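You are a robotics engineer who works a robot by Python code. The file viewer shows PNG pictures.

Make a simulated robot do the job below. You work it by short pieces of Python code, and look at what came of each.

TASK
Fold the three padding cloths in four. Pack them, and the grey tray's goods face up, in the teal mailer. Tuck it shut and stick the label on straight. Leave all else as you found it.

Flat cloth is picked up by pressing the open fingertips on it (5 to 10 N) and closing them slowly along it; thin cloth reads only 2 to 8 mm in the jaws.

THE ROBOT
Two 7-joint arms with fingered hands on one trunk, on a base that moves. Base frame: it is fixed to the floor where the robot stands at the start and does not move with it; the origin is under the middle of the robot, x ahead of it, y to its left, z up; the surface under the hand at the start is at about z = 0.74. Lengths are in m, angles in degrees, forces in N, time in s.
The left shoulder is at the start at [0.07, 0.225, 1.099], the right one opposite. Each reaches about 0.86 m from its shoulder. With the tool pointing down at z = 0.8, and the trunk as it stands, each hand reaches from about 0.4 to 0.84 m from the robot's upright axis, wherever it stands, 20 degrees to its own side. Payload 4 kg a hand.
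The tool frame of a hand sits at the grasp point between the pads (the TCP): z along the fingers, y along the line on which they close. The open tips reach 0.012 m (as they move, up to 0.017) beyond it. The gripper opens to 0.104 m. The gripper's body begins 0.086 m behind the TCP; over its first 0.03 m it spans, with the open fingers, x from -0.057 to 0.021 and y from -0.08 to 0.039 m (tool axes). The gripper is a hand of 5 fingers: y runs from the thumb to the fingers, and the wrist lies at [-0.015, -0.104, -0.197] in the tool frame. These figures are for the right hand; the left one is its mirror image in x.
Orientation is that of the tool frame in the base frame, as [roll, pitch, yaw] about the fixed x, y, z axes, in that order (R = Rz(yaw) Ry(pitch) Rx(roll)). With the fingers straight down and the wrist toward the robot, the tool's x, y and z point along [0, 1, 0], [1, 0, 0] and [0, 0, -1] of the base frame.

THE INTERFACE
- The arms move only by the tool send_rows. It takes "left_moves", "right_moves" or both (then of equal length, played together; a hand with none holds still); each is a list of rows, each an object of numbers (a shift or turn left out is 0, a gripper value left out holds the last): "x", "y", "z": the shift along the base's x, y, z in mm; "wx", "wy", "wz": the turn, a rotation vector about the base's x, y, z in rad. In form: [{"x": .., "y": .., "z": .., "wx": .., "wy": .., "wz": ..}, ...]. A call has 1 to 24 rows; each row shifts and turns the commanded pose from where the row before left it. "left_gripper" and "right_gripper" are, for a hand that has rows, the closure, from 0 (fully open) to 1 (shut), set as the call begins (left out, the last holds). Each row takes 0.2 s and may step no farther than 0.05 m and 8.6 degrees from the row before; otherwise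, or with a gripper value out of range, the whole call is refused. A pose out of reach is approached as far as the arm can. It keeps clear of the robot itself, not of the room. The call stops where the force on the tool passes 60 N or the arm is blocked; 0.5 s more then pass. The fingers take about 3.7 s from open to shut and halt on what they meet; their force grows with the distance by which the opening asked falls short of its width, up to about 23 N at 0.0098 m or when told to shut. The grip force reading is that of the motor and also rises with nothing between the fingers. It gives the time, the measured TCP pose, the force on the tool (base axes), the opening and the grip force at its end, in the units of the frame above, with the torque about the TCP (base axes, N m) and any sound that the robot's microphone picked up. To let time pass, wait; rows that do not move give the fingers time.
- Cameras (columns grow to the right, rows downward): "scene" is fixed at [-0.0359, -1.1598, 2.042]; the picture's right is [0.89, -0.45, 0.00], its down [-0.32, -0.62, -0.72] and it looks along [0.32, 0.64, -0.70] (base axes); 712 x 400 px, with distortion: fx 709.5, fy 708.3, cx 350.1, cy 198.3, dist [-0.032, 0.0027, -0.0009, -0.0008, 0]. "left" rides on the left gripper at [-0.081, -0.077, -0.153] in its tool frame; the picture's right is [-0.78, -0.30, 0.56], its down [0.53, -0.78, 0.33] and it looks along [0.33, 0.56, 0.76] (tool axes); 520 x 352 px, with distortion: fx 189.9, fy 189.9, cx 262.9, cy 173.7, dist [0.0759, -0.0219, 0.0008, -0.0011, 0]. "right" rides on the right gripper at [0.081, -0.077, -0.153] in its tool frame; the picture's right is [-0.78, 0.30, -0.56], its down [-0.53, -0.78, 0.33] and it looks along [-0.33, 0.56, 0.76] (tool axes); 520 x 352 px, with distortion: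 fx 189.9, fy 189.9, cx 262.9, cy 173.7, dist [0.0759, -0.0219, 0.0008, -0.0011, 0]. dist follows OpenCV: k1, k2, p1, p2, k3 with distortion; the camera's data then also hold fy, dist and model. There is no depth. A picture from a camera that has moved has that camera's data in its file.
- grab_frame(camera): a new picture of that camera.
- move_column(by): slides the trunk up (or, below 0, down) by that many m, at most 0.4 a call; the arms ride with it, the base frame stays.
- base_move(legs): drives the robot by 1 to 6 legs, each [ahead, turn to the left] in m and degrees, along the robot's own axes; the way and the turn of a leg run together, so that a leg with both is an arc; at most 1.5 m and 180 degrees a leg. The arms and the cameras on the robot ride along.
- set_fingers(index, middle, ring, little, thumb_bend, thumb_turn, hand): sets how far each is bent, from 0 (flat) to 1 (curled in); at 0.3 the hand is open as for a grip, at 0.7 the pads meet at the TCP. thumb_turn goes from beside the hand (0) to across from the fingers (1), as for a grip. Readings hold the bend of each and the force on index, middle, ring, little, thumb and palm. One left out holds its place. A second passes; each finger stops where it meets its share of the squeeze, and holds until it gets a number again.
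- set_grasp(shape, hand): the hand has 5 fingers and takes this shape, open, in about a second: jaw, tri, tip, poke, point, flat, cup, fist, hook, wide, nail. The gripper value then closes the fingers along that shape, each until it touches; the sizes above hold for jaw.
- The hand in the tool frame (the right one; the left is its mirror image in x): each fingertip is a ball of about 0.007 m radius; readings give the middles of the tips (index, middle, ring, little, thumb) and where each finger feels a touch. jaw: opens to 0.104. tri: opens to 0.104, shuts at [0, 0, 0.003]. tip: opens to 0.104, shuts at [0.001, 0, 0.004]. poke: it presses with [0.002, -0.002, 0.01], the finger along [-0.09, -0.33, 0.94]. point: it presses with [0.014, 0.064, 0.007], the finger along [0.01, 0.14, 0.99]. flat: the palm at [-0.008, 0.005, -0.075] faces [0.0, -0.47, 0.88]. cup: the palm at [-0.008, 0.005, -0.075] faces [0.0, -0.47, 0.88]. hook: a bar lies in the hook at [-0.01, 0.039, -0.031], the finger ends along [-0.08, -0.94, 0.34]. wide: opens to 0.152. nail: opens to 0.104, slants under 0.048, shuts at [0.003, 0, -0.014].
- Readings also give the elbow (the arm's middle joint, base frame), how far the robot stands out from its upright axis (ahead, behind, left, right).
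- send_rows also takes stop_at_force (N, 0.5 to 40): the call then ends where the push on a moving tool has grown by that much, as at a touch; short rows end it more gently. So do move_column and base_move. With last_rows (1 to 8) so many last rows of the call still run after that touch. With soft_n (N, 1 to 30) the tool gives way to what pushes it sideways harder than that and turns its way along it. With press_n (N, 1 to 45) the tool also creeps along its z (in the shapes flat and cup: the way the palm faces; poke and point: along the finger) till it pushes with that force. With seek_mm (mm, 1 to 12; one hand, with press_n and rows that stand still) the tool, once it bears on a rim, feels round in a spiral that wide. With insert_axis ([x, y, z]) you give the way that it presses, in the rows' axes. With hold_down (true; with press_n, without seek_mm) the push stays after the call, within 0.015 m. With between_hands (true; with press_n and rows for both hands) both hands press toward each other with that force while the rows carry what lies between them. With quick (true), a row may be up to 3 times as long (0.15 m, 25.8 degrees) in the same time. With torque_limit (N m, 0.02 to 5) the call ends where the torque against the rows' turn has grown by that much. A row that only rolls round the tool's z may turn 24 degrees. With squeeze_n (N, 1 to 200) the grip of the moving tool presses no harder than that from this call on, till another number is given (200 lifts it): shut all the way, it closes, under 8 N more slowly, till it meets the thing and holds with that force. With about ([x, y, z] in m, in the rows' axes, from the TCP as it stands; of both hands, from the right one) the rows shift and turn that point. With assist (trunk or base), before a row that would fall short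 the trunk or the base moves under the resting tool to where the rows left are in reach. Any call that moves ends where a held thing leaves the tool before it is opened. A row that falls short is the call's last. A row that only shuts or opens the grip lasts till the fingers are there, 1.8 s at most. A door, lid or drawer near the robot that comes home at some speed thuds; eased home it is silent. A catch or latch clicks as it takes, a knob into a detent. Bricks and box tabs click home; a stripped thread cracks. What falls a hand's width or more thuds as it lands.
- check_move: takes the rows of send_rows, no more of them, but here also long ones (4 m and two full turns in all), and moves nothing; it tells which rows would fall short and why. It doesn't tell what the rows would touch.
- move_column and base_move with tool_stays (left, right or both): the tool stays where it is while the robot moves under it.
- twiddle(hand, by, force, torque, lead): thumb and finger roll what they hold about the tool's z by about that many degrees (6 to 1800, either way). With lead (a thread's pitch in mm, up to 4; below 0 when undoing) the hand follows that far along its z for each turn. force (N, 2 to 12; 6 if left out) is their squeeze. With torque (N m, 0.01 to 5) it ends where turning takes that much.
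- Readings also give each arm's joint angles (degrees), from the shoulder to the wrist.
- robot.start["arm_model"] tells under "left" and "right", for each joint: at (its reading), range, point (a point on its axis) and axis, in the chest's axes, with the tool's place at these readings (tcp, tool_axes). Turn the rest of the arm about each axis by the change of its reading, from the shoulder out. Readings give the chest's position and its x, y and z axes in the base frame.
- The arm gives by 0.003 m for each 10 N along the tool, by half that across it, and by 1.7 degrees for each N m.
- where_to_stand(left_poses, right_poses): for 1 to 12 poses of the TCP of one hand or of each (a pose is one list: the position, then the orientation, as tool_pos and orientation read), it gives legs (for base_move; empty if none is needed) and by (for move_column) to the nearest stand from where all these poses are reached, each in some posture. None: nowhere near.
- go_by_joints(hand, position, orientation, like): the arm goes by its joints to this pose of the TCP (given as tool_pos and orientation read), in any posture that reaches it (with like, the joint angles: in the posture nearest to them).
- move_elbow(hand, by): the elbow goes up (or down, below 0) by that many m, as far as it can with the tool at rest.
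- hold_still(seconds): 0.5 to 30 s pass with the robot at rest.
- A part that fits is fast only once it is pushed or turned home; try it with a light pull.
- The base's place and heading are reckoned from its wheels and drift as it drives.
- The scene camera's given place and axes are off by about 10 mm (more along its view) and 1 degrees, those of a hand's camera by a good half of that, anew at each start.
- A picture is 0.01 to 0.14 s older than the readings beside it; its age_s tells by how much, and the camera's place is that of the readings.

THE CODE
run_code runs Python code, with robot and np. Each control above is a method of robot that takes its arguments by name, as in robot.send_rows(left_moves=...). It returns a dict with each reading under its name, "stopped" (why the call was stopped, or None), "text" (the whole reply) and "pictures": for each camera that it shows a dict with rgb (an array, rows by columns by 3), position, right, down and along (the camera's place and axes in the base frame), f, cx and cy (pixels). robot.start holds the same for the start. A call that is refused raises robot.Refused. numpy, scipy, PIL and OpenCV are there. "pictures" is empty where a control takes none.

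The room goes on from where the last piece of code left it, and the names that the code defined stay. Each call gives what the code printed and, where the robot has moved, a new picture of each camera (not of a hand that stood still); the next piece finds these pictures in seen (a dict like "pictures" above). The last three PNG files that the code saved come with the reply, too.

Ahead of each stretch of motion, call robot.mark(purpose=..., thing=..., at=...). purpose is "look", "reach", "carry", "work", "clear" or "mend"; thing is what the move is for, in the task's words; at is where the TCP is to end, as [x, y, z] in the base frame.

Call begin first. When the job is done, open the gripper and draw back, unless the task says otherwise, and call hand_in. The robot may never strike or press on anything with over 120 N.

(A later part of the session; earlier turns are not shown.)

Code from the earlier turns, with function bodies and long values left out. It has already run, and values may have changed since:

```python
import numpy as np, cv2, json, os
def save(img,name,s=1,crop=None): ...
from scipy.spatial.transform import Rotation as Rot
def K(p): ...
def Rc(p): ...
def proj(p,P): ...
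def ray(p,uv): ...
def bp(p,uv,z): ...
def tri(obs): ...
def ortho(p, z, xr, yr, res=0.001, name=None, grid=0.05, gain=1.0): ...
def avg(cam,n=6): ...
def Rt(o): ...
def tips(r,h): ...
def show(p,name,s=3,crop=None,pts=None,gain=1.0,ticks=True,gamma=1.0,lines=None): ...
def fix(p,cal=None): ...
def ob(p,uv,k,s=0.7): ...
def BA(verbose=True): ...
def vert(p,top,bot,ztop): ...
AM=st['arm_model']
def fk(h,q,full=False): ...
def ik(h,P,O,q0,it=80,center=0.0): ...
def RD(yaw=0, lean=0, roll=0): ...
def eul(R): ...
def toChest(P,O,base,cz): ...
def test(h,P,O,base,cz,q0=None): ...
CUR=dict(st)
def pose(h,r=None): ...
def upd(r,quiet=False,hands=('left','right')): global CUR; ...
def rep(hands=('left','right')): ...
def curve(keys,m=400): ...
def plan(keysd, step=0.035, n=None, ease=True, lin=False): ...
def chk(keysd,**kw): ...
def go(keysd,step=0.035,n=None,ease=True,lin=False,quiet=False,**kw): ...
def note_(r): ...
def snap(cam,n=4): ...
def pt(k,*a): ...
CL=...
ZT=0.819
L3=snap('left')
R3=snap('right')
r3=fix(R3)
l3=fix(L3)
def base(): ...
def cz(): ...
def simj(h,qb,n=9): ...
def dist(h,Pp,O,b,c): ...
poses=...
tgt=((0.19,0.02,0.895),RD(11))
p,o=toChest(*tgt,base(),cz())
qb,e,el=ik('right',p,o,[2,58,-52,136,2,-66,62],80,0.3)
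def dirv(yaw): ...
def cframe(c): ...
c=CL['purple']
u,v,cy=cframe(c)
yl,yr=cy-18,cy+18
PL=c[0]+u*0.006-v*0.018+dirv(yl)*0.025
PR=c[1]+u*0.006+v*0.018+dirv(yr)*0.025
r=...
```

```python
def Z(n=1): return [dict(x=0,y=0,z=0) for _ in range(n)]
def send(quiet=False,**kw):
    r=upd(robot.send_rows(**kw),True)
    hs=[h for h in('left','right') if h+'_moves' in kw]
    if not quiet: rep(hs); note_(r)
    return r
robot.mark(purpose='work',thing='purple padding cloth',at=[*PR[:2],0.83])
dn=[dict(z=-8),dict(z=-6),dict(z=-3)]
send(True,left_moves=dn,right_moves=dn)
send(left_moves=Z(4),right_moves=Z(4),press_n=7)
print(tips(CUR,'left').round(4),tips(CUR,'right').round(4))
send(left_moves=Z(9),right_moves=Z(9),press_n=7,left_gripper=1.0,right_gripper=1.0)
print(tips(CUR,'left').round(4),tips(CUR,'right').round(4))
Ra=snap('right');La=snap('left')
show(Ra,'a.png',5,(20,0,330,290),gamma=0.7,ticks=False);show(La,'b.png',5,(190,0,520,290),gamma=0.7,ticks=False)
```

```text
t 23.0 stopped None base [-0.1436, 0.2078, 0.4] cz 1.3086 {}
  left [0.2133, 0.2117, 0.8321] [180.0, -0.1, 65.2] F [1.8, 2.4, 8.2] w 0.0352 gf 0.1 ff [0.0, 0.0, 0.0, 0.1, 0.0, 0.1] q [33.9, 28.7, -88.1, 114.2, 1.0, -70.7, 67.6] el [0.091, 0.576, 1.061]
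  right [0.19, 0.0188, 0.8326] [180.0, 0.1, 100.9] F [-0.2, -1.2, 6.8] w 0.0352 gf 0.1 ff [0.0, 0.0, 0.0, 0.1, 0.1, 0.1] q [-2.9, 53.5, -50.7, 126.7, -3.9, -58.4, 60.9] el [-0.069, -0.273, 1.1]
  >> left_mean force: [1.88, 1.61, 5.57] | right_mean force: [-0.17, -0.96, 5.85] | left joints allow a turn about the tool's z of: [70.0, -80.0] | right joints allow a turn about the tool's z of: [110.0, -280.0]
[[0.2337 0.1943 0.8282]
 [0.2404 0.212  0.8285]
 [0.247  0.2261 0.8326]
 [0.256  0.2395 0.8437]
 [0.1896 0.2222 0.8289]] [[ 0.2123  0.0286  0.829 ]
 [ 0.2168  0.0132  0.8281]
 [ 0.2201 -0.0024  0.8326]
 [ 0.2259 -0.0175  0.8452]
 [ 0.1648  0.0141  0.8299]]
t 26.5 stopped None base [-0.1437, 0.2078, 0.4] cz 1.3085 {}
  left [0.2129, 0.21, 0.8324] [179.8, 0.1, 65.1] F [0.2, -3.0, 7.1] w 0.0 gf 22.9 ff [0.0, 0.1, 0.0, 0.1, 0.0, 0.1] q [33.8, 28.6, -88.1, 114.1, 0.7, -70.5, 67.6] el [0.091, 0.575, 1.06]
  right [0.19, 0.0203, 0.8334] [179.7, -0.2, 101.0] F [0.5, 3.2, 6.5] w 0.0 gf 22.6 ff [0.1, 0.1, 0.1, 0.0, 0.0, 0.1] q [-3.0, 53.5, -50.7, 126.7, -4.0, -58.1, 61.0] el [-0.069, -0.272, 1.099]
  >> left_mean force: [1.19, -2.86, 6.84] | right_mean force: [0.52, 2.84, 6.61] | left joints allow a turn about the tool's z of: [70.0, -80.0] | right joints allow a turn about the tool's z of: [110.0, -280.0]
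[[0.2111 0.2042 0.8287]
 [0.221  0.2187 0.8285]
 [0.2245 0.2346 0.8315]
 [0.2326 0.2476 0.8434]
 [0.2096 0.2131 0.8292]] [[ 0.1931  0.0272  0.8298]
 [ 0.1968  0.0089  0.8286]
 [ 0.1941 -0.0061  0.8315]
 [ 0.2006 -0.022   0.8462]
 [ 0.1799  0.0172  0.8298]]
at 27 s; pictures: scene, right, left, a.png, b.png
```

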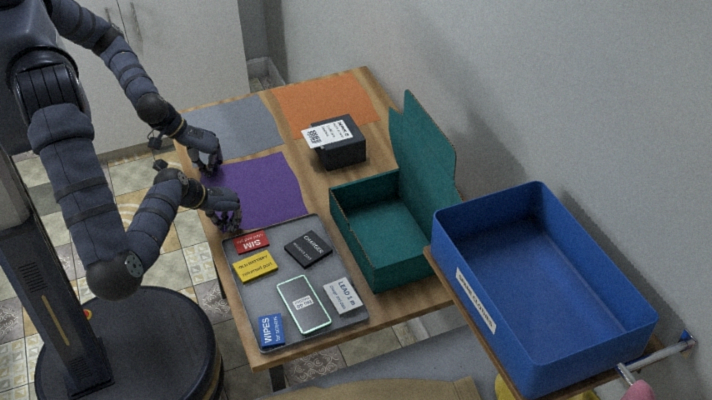

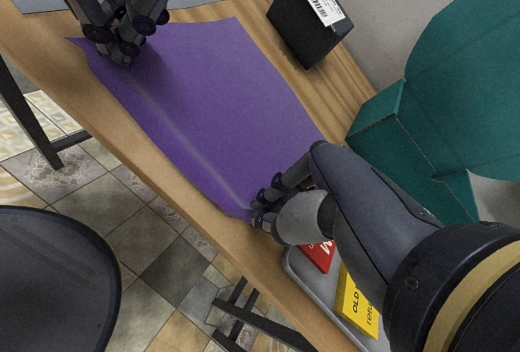

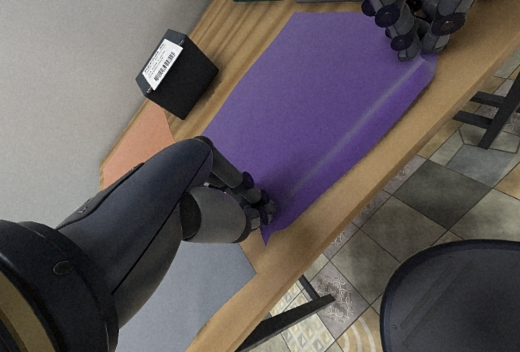

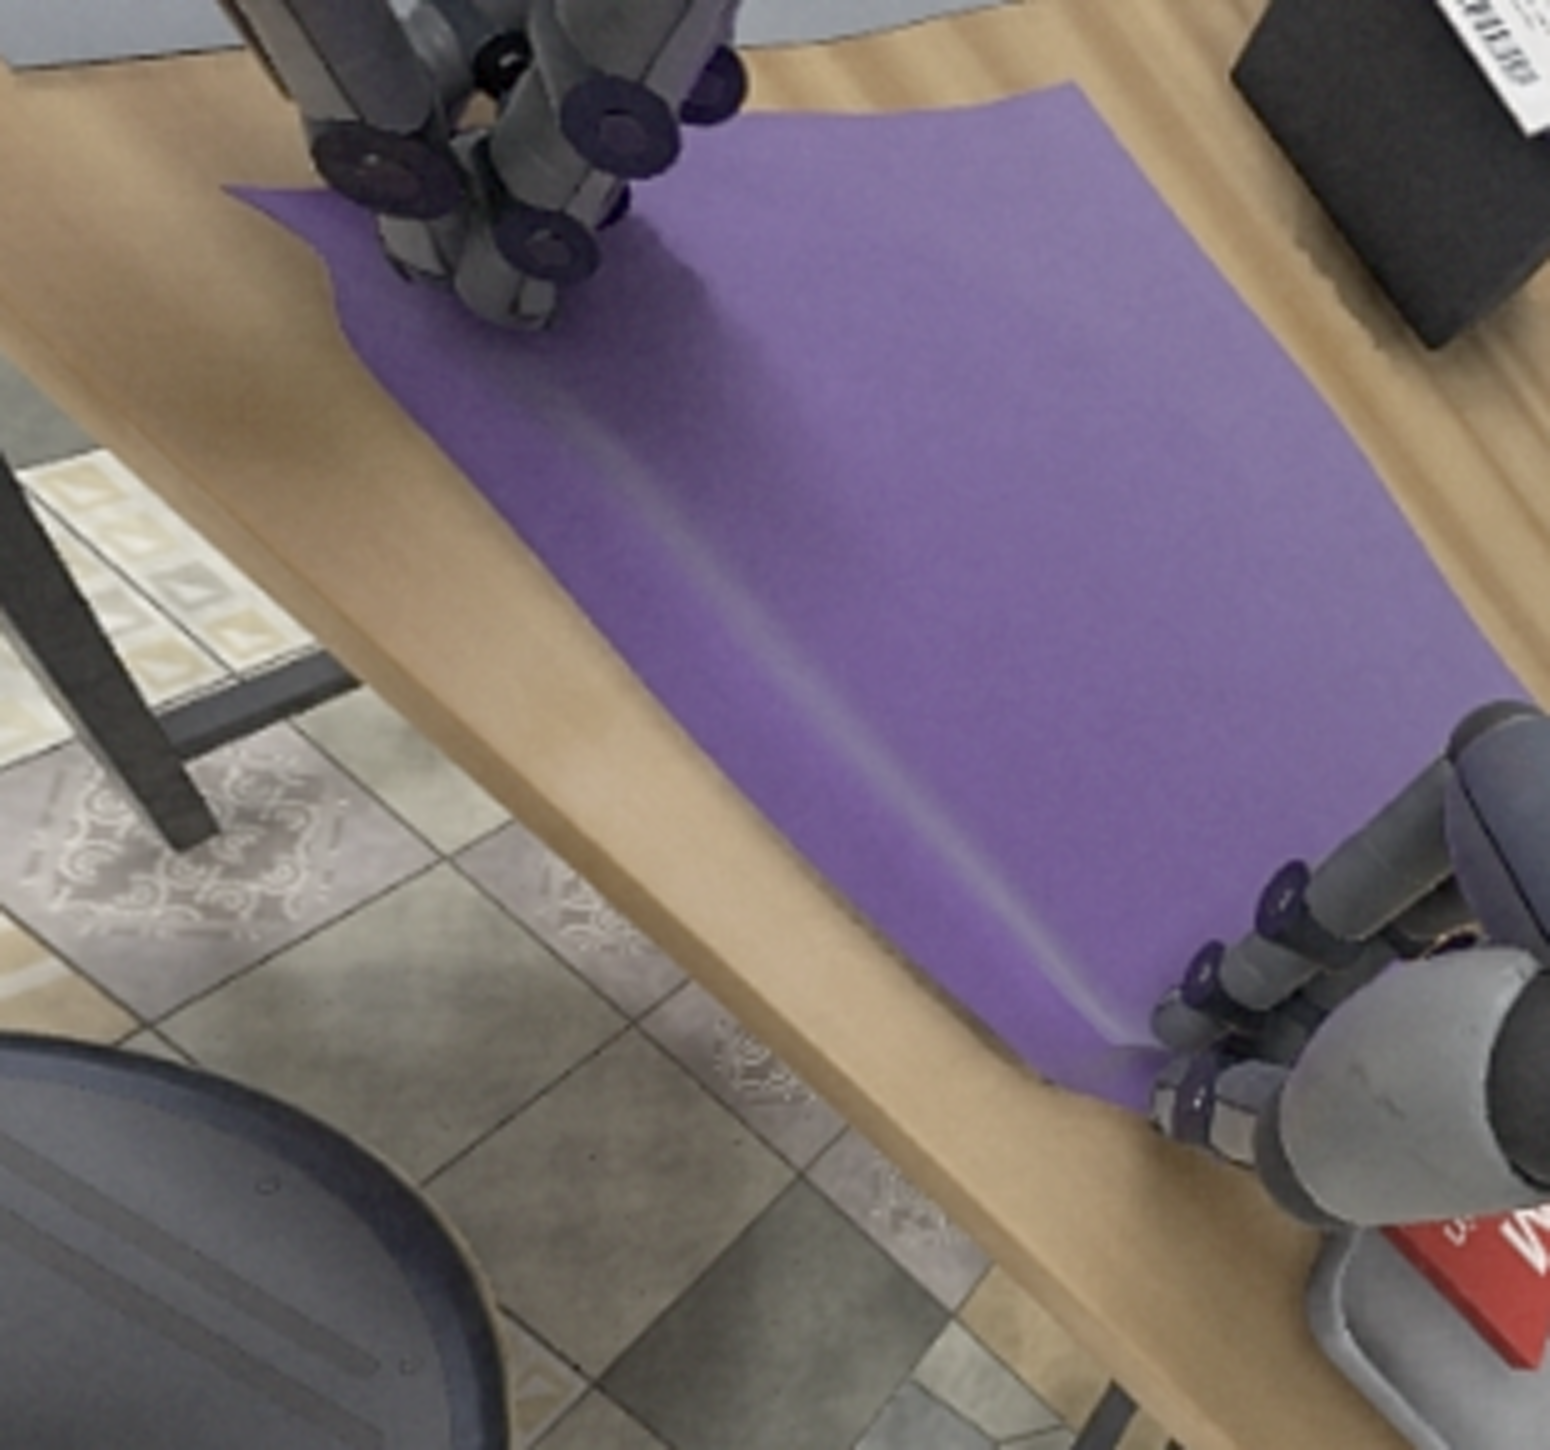

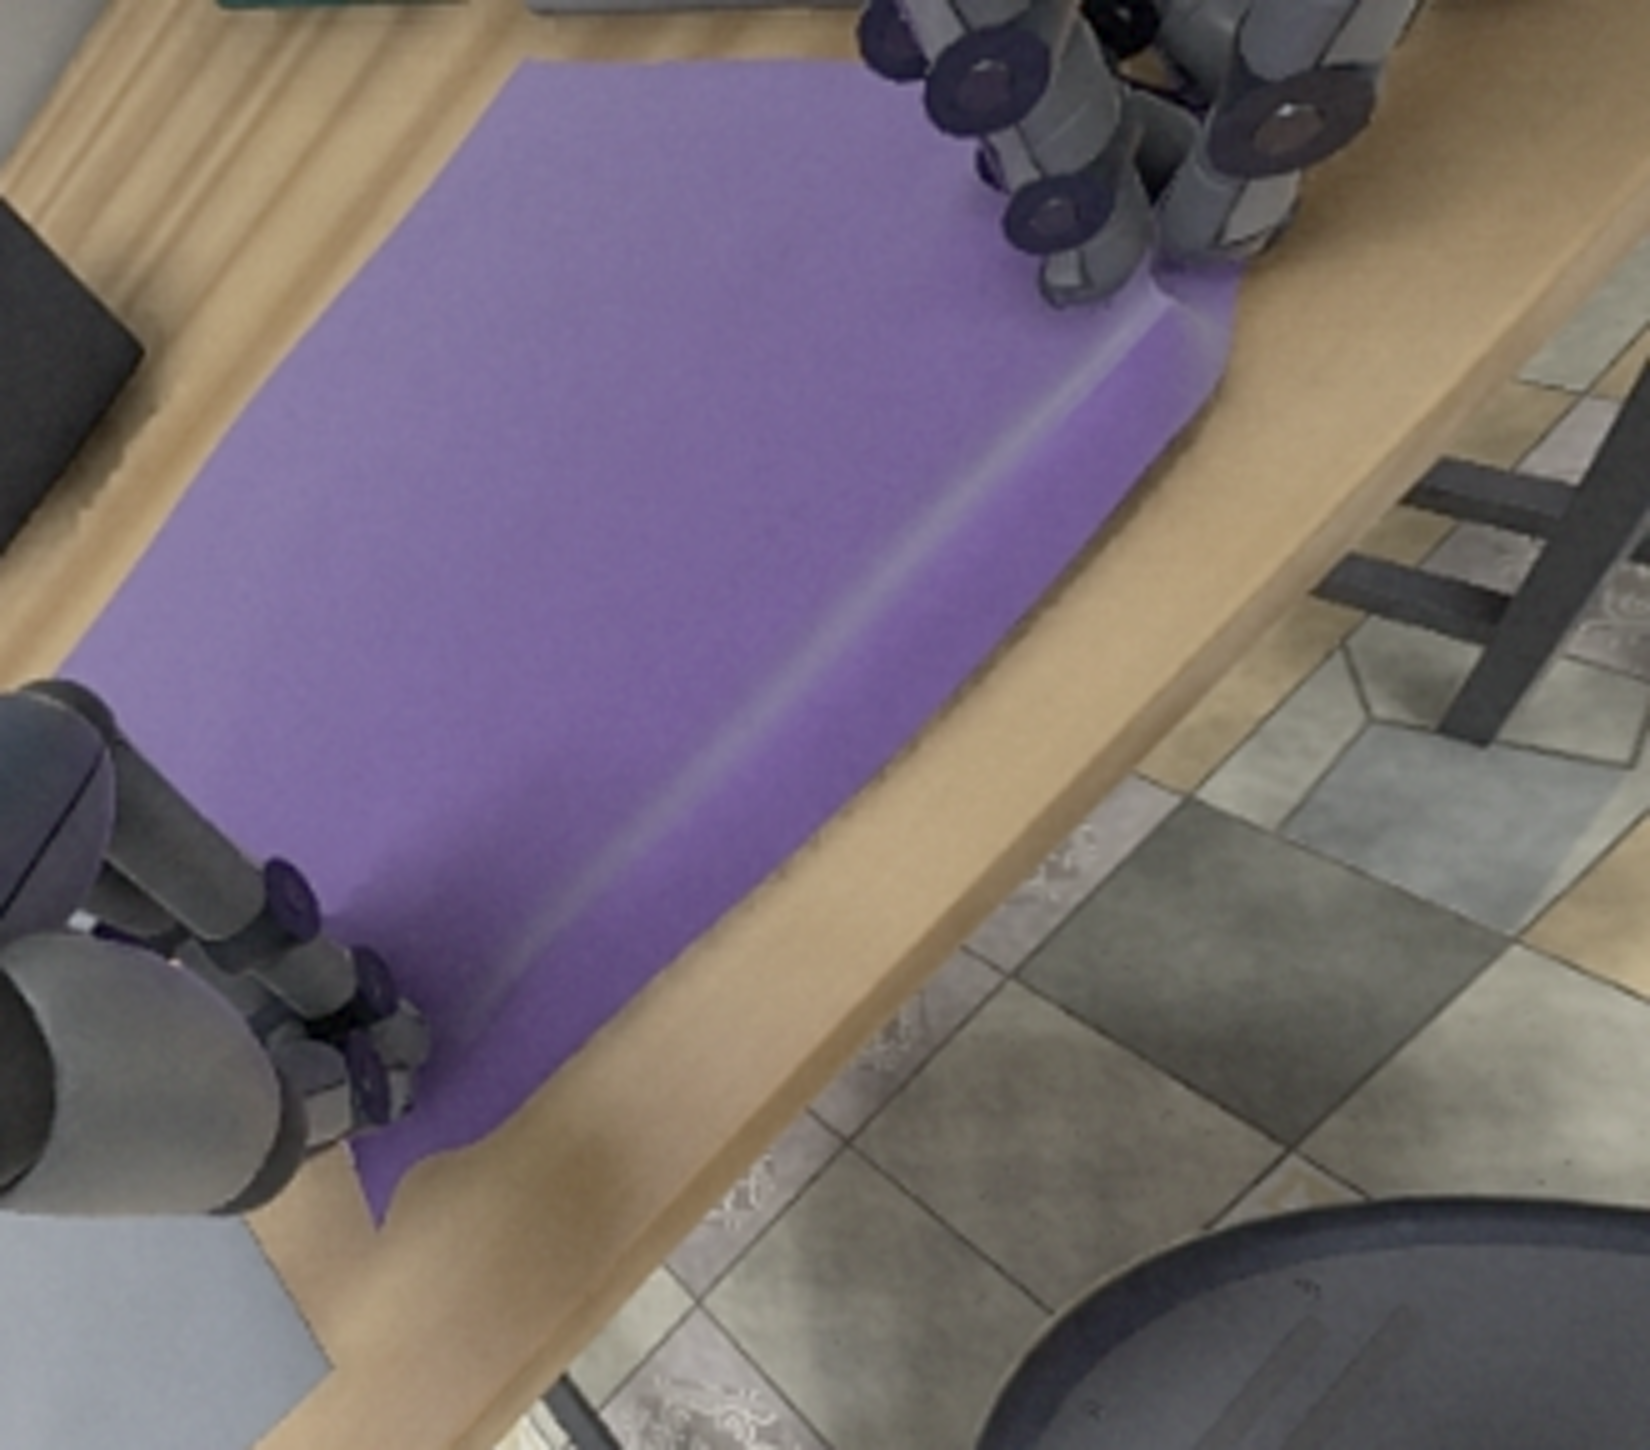

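```python
ZT=0.820
ortho(fix(Ra),ZT+.001,(0.12,0.47),(-0.08,0.28),0.0005,'c.png')
print(bp(fix(Ra),[(234.5,16)],0.821).round(4),bp(fix(La),[(294.5,12)],0.821).round(4))
PL0,_=pose('left');PR0,_=pose('right')
def RF(yaw,cy,lean):  # hand yaw kept, leaned about the fold line
    return Rot.from_rotvec(np.radians(lean)*dirv(cy+90)).as_matrix()@RD(yaw)
up=np.array([0,0,1.])
ks=[(0.004,0.02,0),(0.025,0.05,3),(0.06,0.072,8)]
r=go({'left':[(PL0+u*a+up*b,RF(yl,cy,l)) for a,b,l in ks],'right':[(PR0+u*a+up*b,RF(yr,cy,l)) for a,b,l in ks]},step=0.015)
Ra=snap('right');La=snap('left')
show(Ra,'a.png',4,(0,0,340,320),gamma=0.7,ticks=False);show(La,'b.png',4,(180,0,520,320),gamma=0.7,ticks=False)
```

```text
[[0.4144 0.213  0.821 ]] [[ 0.3789 -0.0272  0.821 ]]
t 28.9 stopped None base [-0.1437, 0.2078, 0.4] cz 1.3083 {}
  left [0.2725, 0.2041, 0.9009] [-172.3, 2.4, 65.0] F [-0.3, -0.8, -0.4] w 0.0 gf 23.1 ff [0.1, 0.0, 0.1, 0.1, 0.0, 0.1] q [45.6, 25.8, -79.2, 112.0, 26.6, -76.3, 57.7] el [0.145, 0.561, 1.097]
  right [0.2497, 0.0111, 0.9017] [-172.1, -2.5, 100.7] F [0.1, 1.0, -1.6] w 0.0 gf 23.4 ff [0.0, 0.0, 0.0, 0.0, 0.0, 0.0] q [14.3, 54.2, -45.6, 127.3, 26.8, -70.3, 49.0] el [-0.007, -0.275, 1.114]
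  >> left joints allow a turn about the tool's z of: [210.0, -120.0] | right joints allow a turn about the tool's z of: [50.0, -230.0]
at 29 s; pictures: scene, right, left, c.png, a.png, b.png
```

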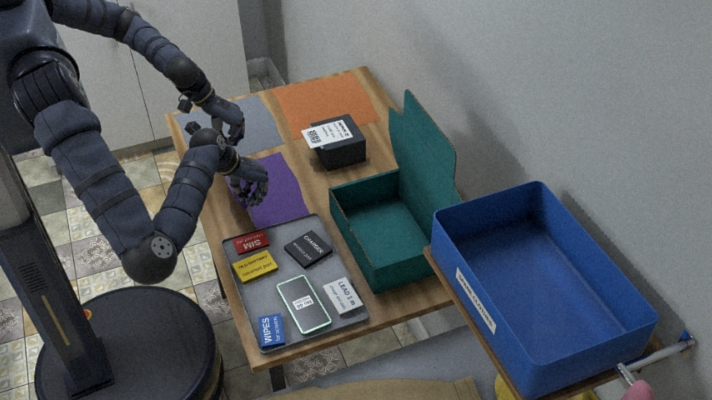

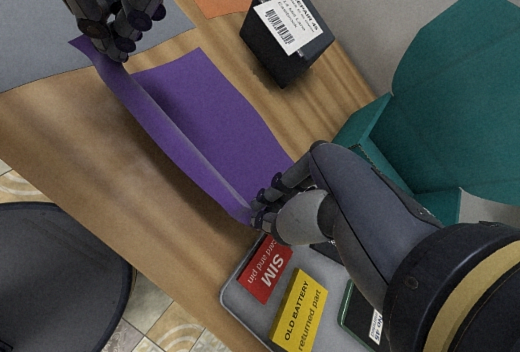

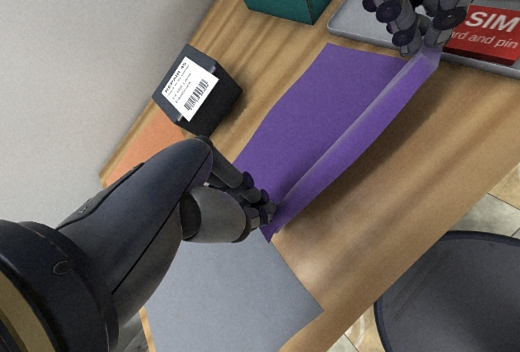

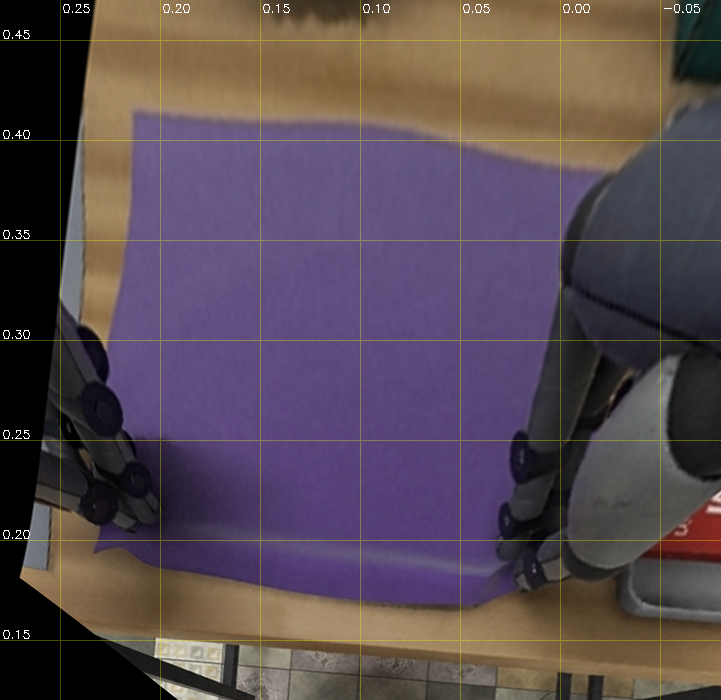

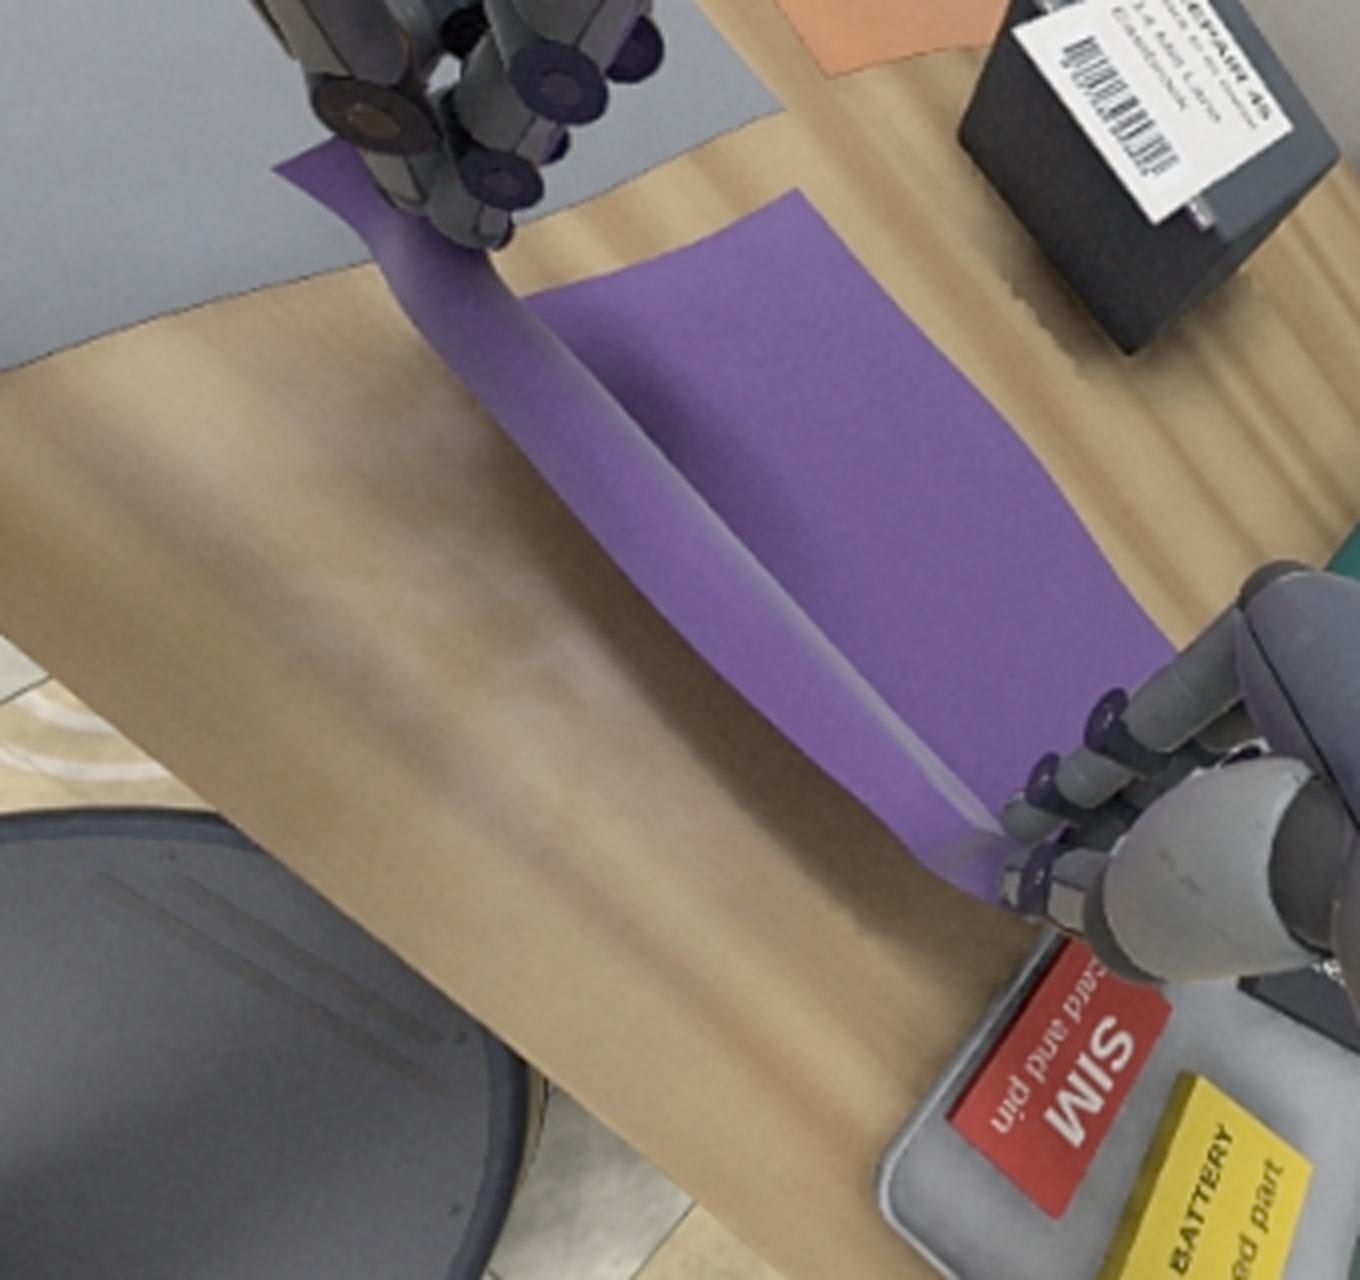

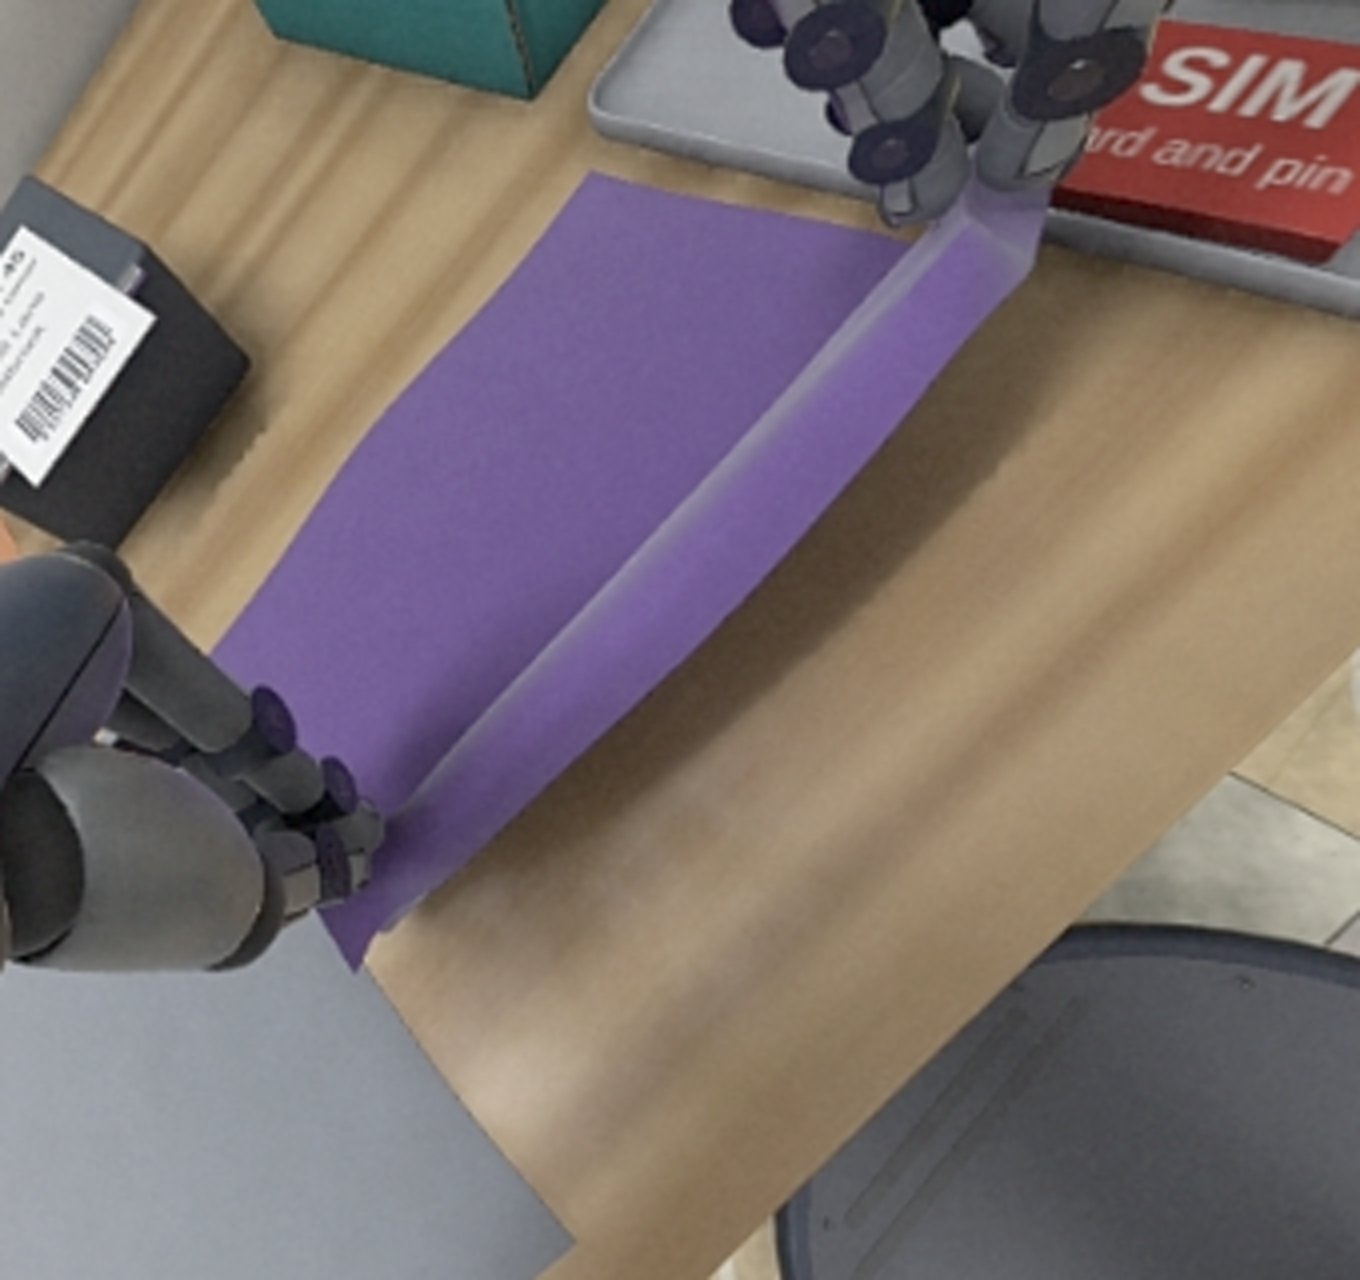

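```python
fl=bp(fix(Ra),[(199,46.7)],0.821)[0]; fr=bp(fix(La),[(327.3,42.5)],0.821)[0]; print(fl,fr)
v2=(fl-fr)/np.linalg.norm(fl-fr); u2=np.array([v2[1],-v2[0],0]); cy2=np.degrees(np.arctan2(u2[1],u2[0]))
sep=np.linalg.norm((pose('left')[0]-pose('right')[0])[:2]); mid=(fl+fr)/2-u2*0.026; print(sep,cy2,mid)
ks=[(-0.07,0.075,11),(-0.028,0.052,14),(0,0.02,15)]
robot.mark(purpose='work',thing='purple padding cloth',at=[*(mid-v2*sep/2)[:2],0.84])
r=go({'left':[(mid+v2*sep/2+u2*a+up*b,RF(yl,cy,l)) for a,b,l in ks],'right':[(mid-v2*sep/2+u2*a+up*b,RF(yr,cy,l)) for a,b,l in ks]},step=0.015)
Ra=snap('right');La=snap('left')
show(Ra,'a.png',4,(0,0,340,320),gamma=0.7,ticks=False);show(La,'b.png',4,(180,0,520,320),gamma=0.7,ticks=False)
```

```text
[0.41144979 0.21212666 0.821     ] [ 0.38499857 -0.03044931  0.821     ]
0.19434206955777744 -6.223117106202071 [0.37237739 0.09365708 0.821     ]
t 31.3 stopped None base [-0.1436, 0.2078, 0.4] cz 1.3085 {}
  left [0.3827, 0.191, 0.8408] [-165.4, 4.7, 65.4] F [-0.8, -2.3, 0.7] w 0.0 gf 22.4 ff [0.1, 0.0, 0.0, 0.0, 0.0, 0.1] q [50.6, 14.1, -76.5, 75.8, 42.5, -62.1, 38.4] el [0.178, 0.497, 1.106]
  right [0.3619, -0.0033, 0.8406] [-165.8, -4.5, 100.5] F [0.7, 2.0, -1.1] w 0.0 gf 23.4 ff [0.0, 0.0, 0.0, 0.1, 0.0, 0.0] q [27.9, 41.0, -47.3, 94.5, 40.4, -64.7, 29.9] el [0.062, -0.221, 1.086]
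  >> left joints allow a turn about the tool's z of: [80.0, -80.0] | right joints allow a turn about the tool's z of: [160.0, -120.0]
at 32 s; pictures: scene, right, left, a.png, b.png
```

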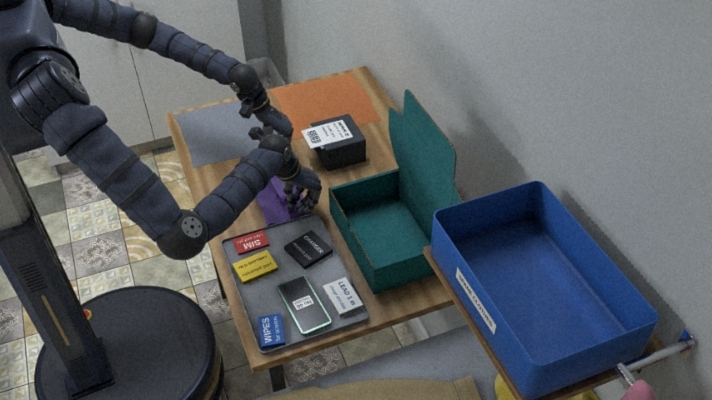

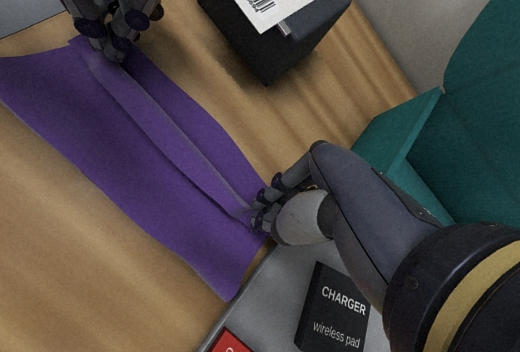

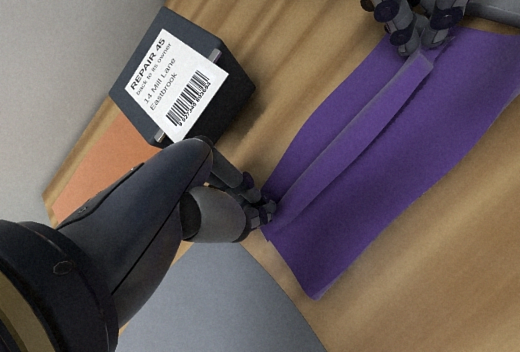

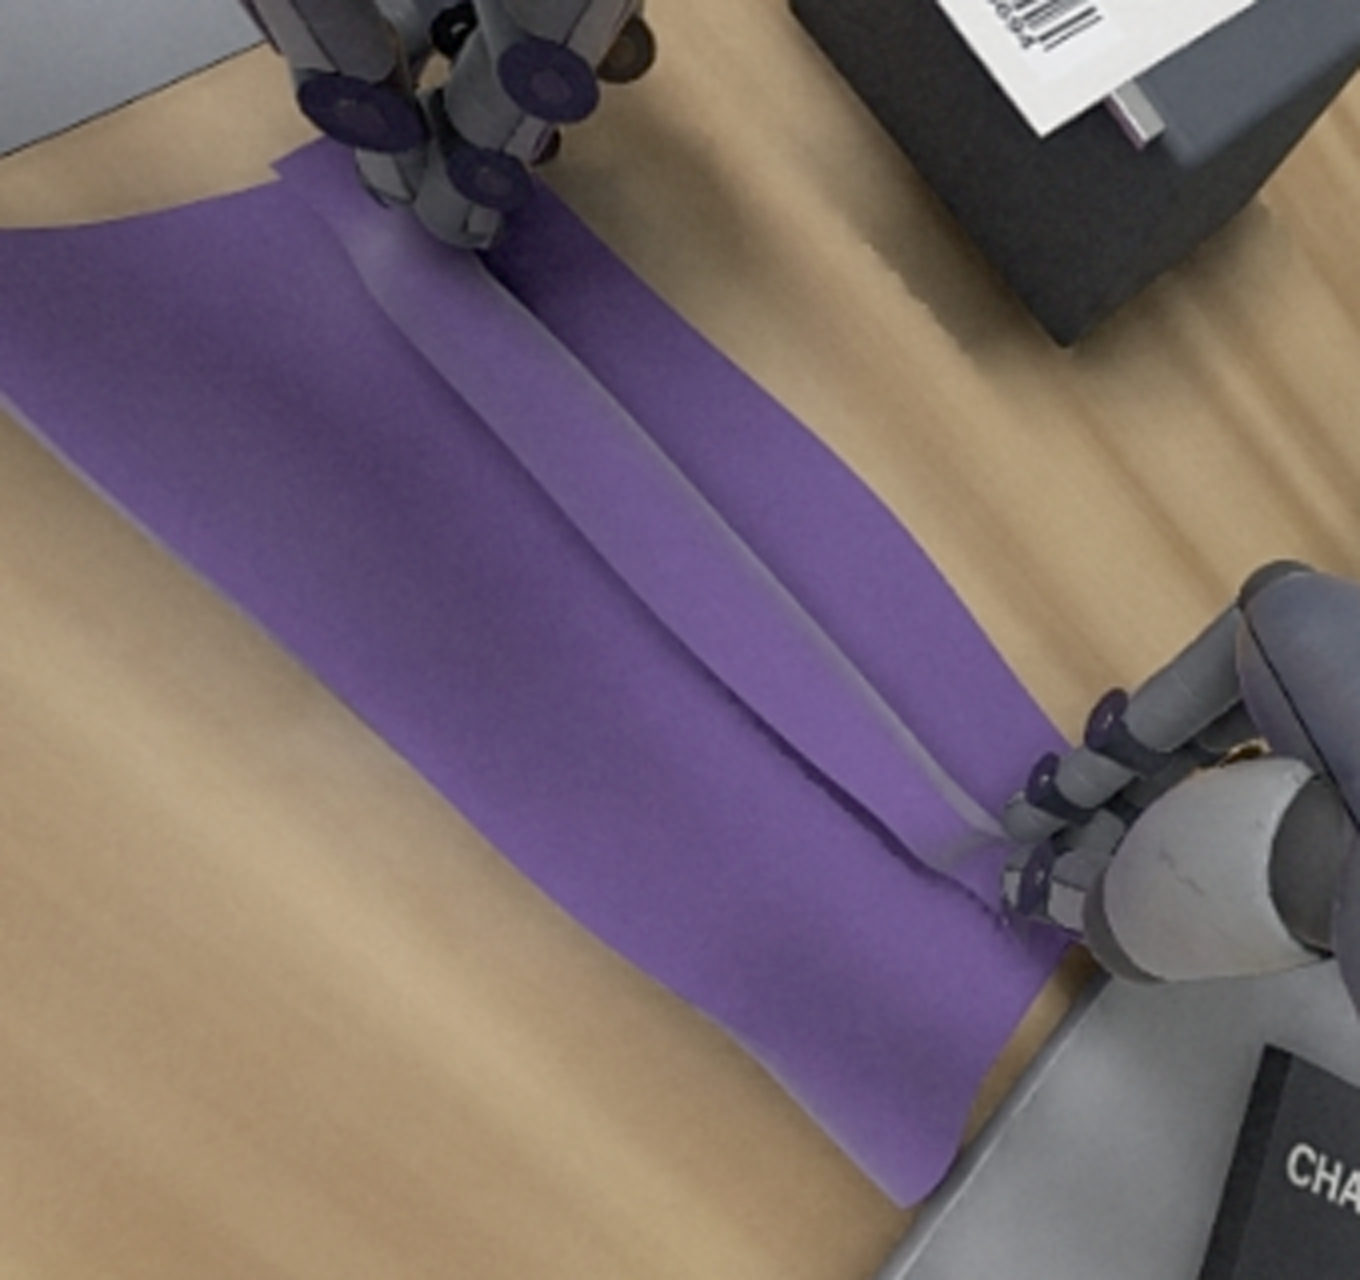

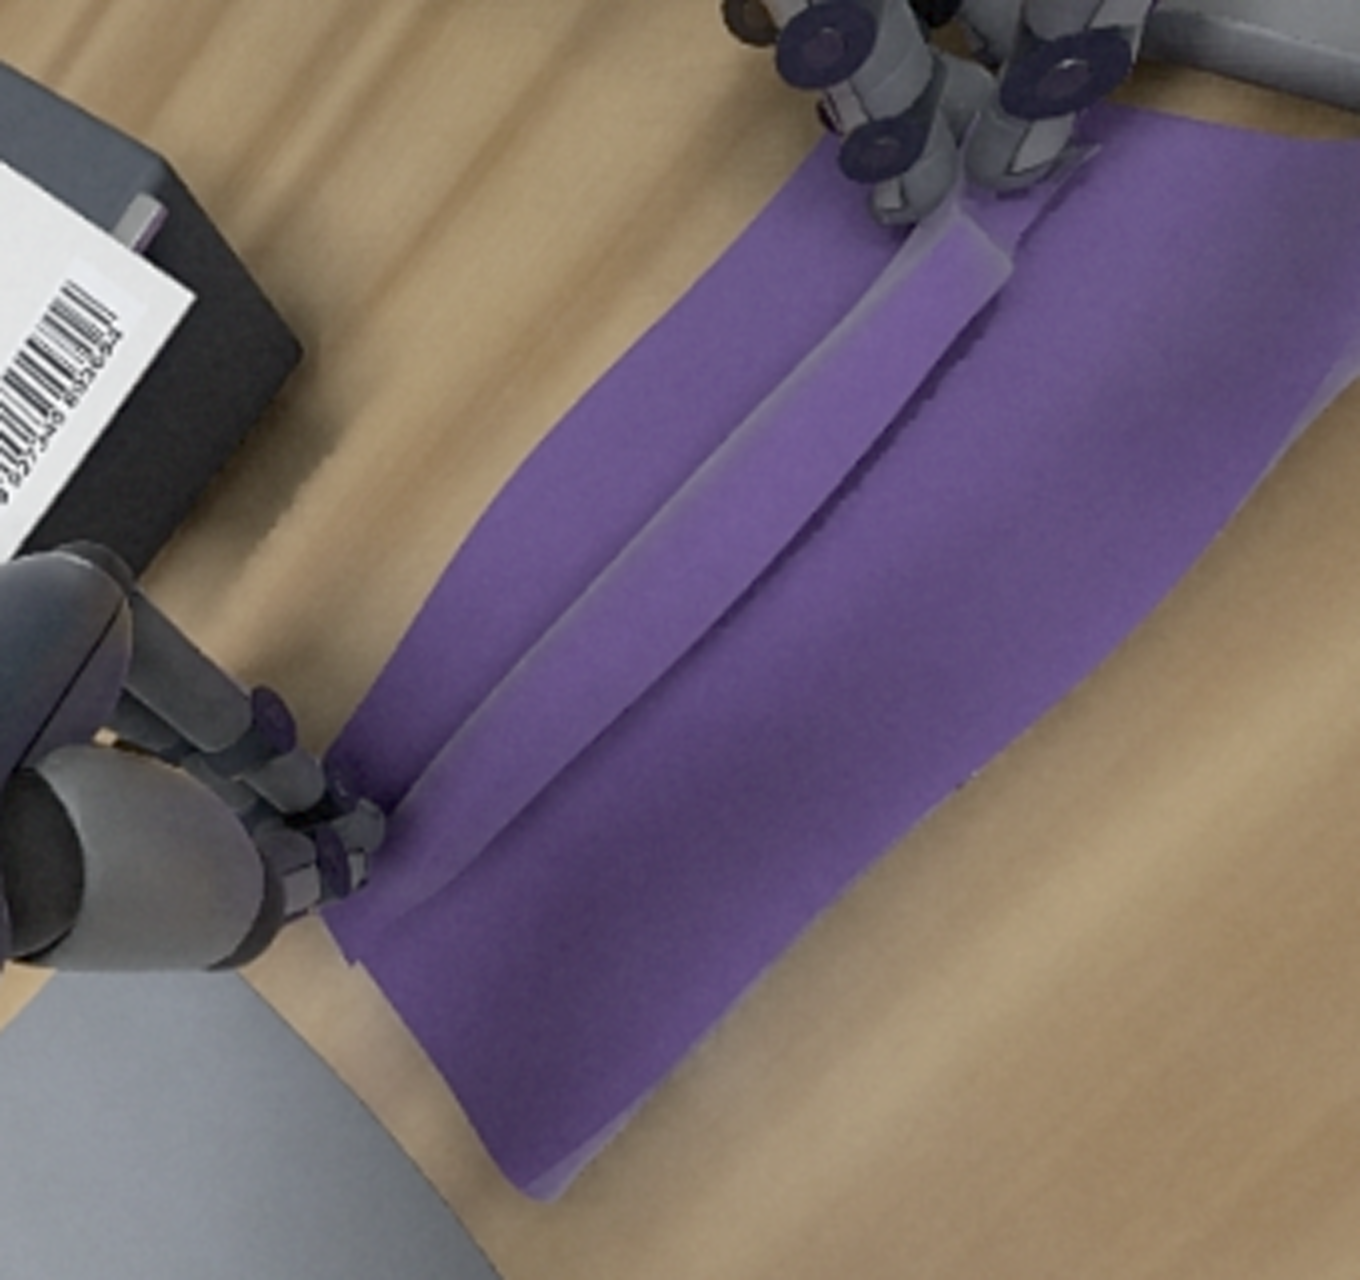

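```python
robot.mark(purpose='clear',thing='purple padding cloth',at=[0.36,0.0,0.9])
rows=[dict(z=0),dict(z=0),dict(z=0),dict(z=2,x=1),dict(z=4,x=2),dict(z=8,x=1),dict(z=12),dict(z=14,x=-3),dict(z=12,x=-3),dict(z=6,x=-2)]
send(left_moves=rows,right_moves=rows,left_gripper=0.66,right_gripper=0.66)
Ra=snap('right');La=snap('left')
show(Ra,'a.png',4,(0,0,340,320),gamma=0.7,ticks=False);show(La,'b.png',4,(180,0,520,320),gamma=0.7,ticks=False)
ortho(fix(Ra),ZT+.004,(0.2,0.47),(-0.08,0.28),0.0004,'c.png',gain=1.3)
```

```text
t 35.0 stopped None base [-0.1436, 0.2078, 0.4] cz 1.3087 {}
  left [0.3786, 0.1912, 0.898] [-165.6, 4.6, 65.4] F [-0.1, -0.3, -2.4] w 0.0346 gf 0.1 ff [0.0, 0.1, 0.0, 0.1, 0.0, 0.0] q [53.8, 16.4, -74.1, 84.3, 44.4, -69.9, 40.7] el [0.187, 0.51, 1.123]
  right [0.3576, -0.0038, 0.8983] [-165.8, -4.5, 100.4] F [0.2, -1.7, -0.1] w 0.0362 gf 0.1 ff [0.0, 0.0, 0.0, 0.0, 0.0, 0.0] q [31.2, 44.6, -46.0, 102.6, 43.9, -71.9, 32.9] el [0.068, -0.237, 1.106]
  >> left joints allow a turn about the tool's z of: [90.0, -100.0] | right joints allow a turn about the tool's z of: [150.0, -180.0]
at 35 s; pictures: scene, right, left, a.png, b.png, c.png
```

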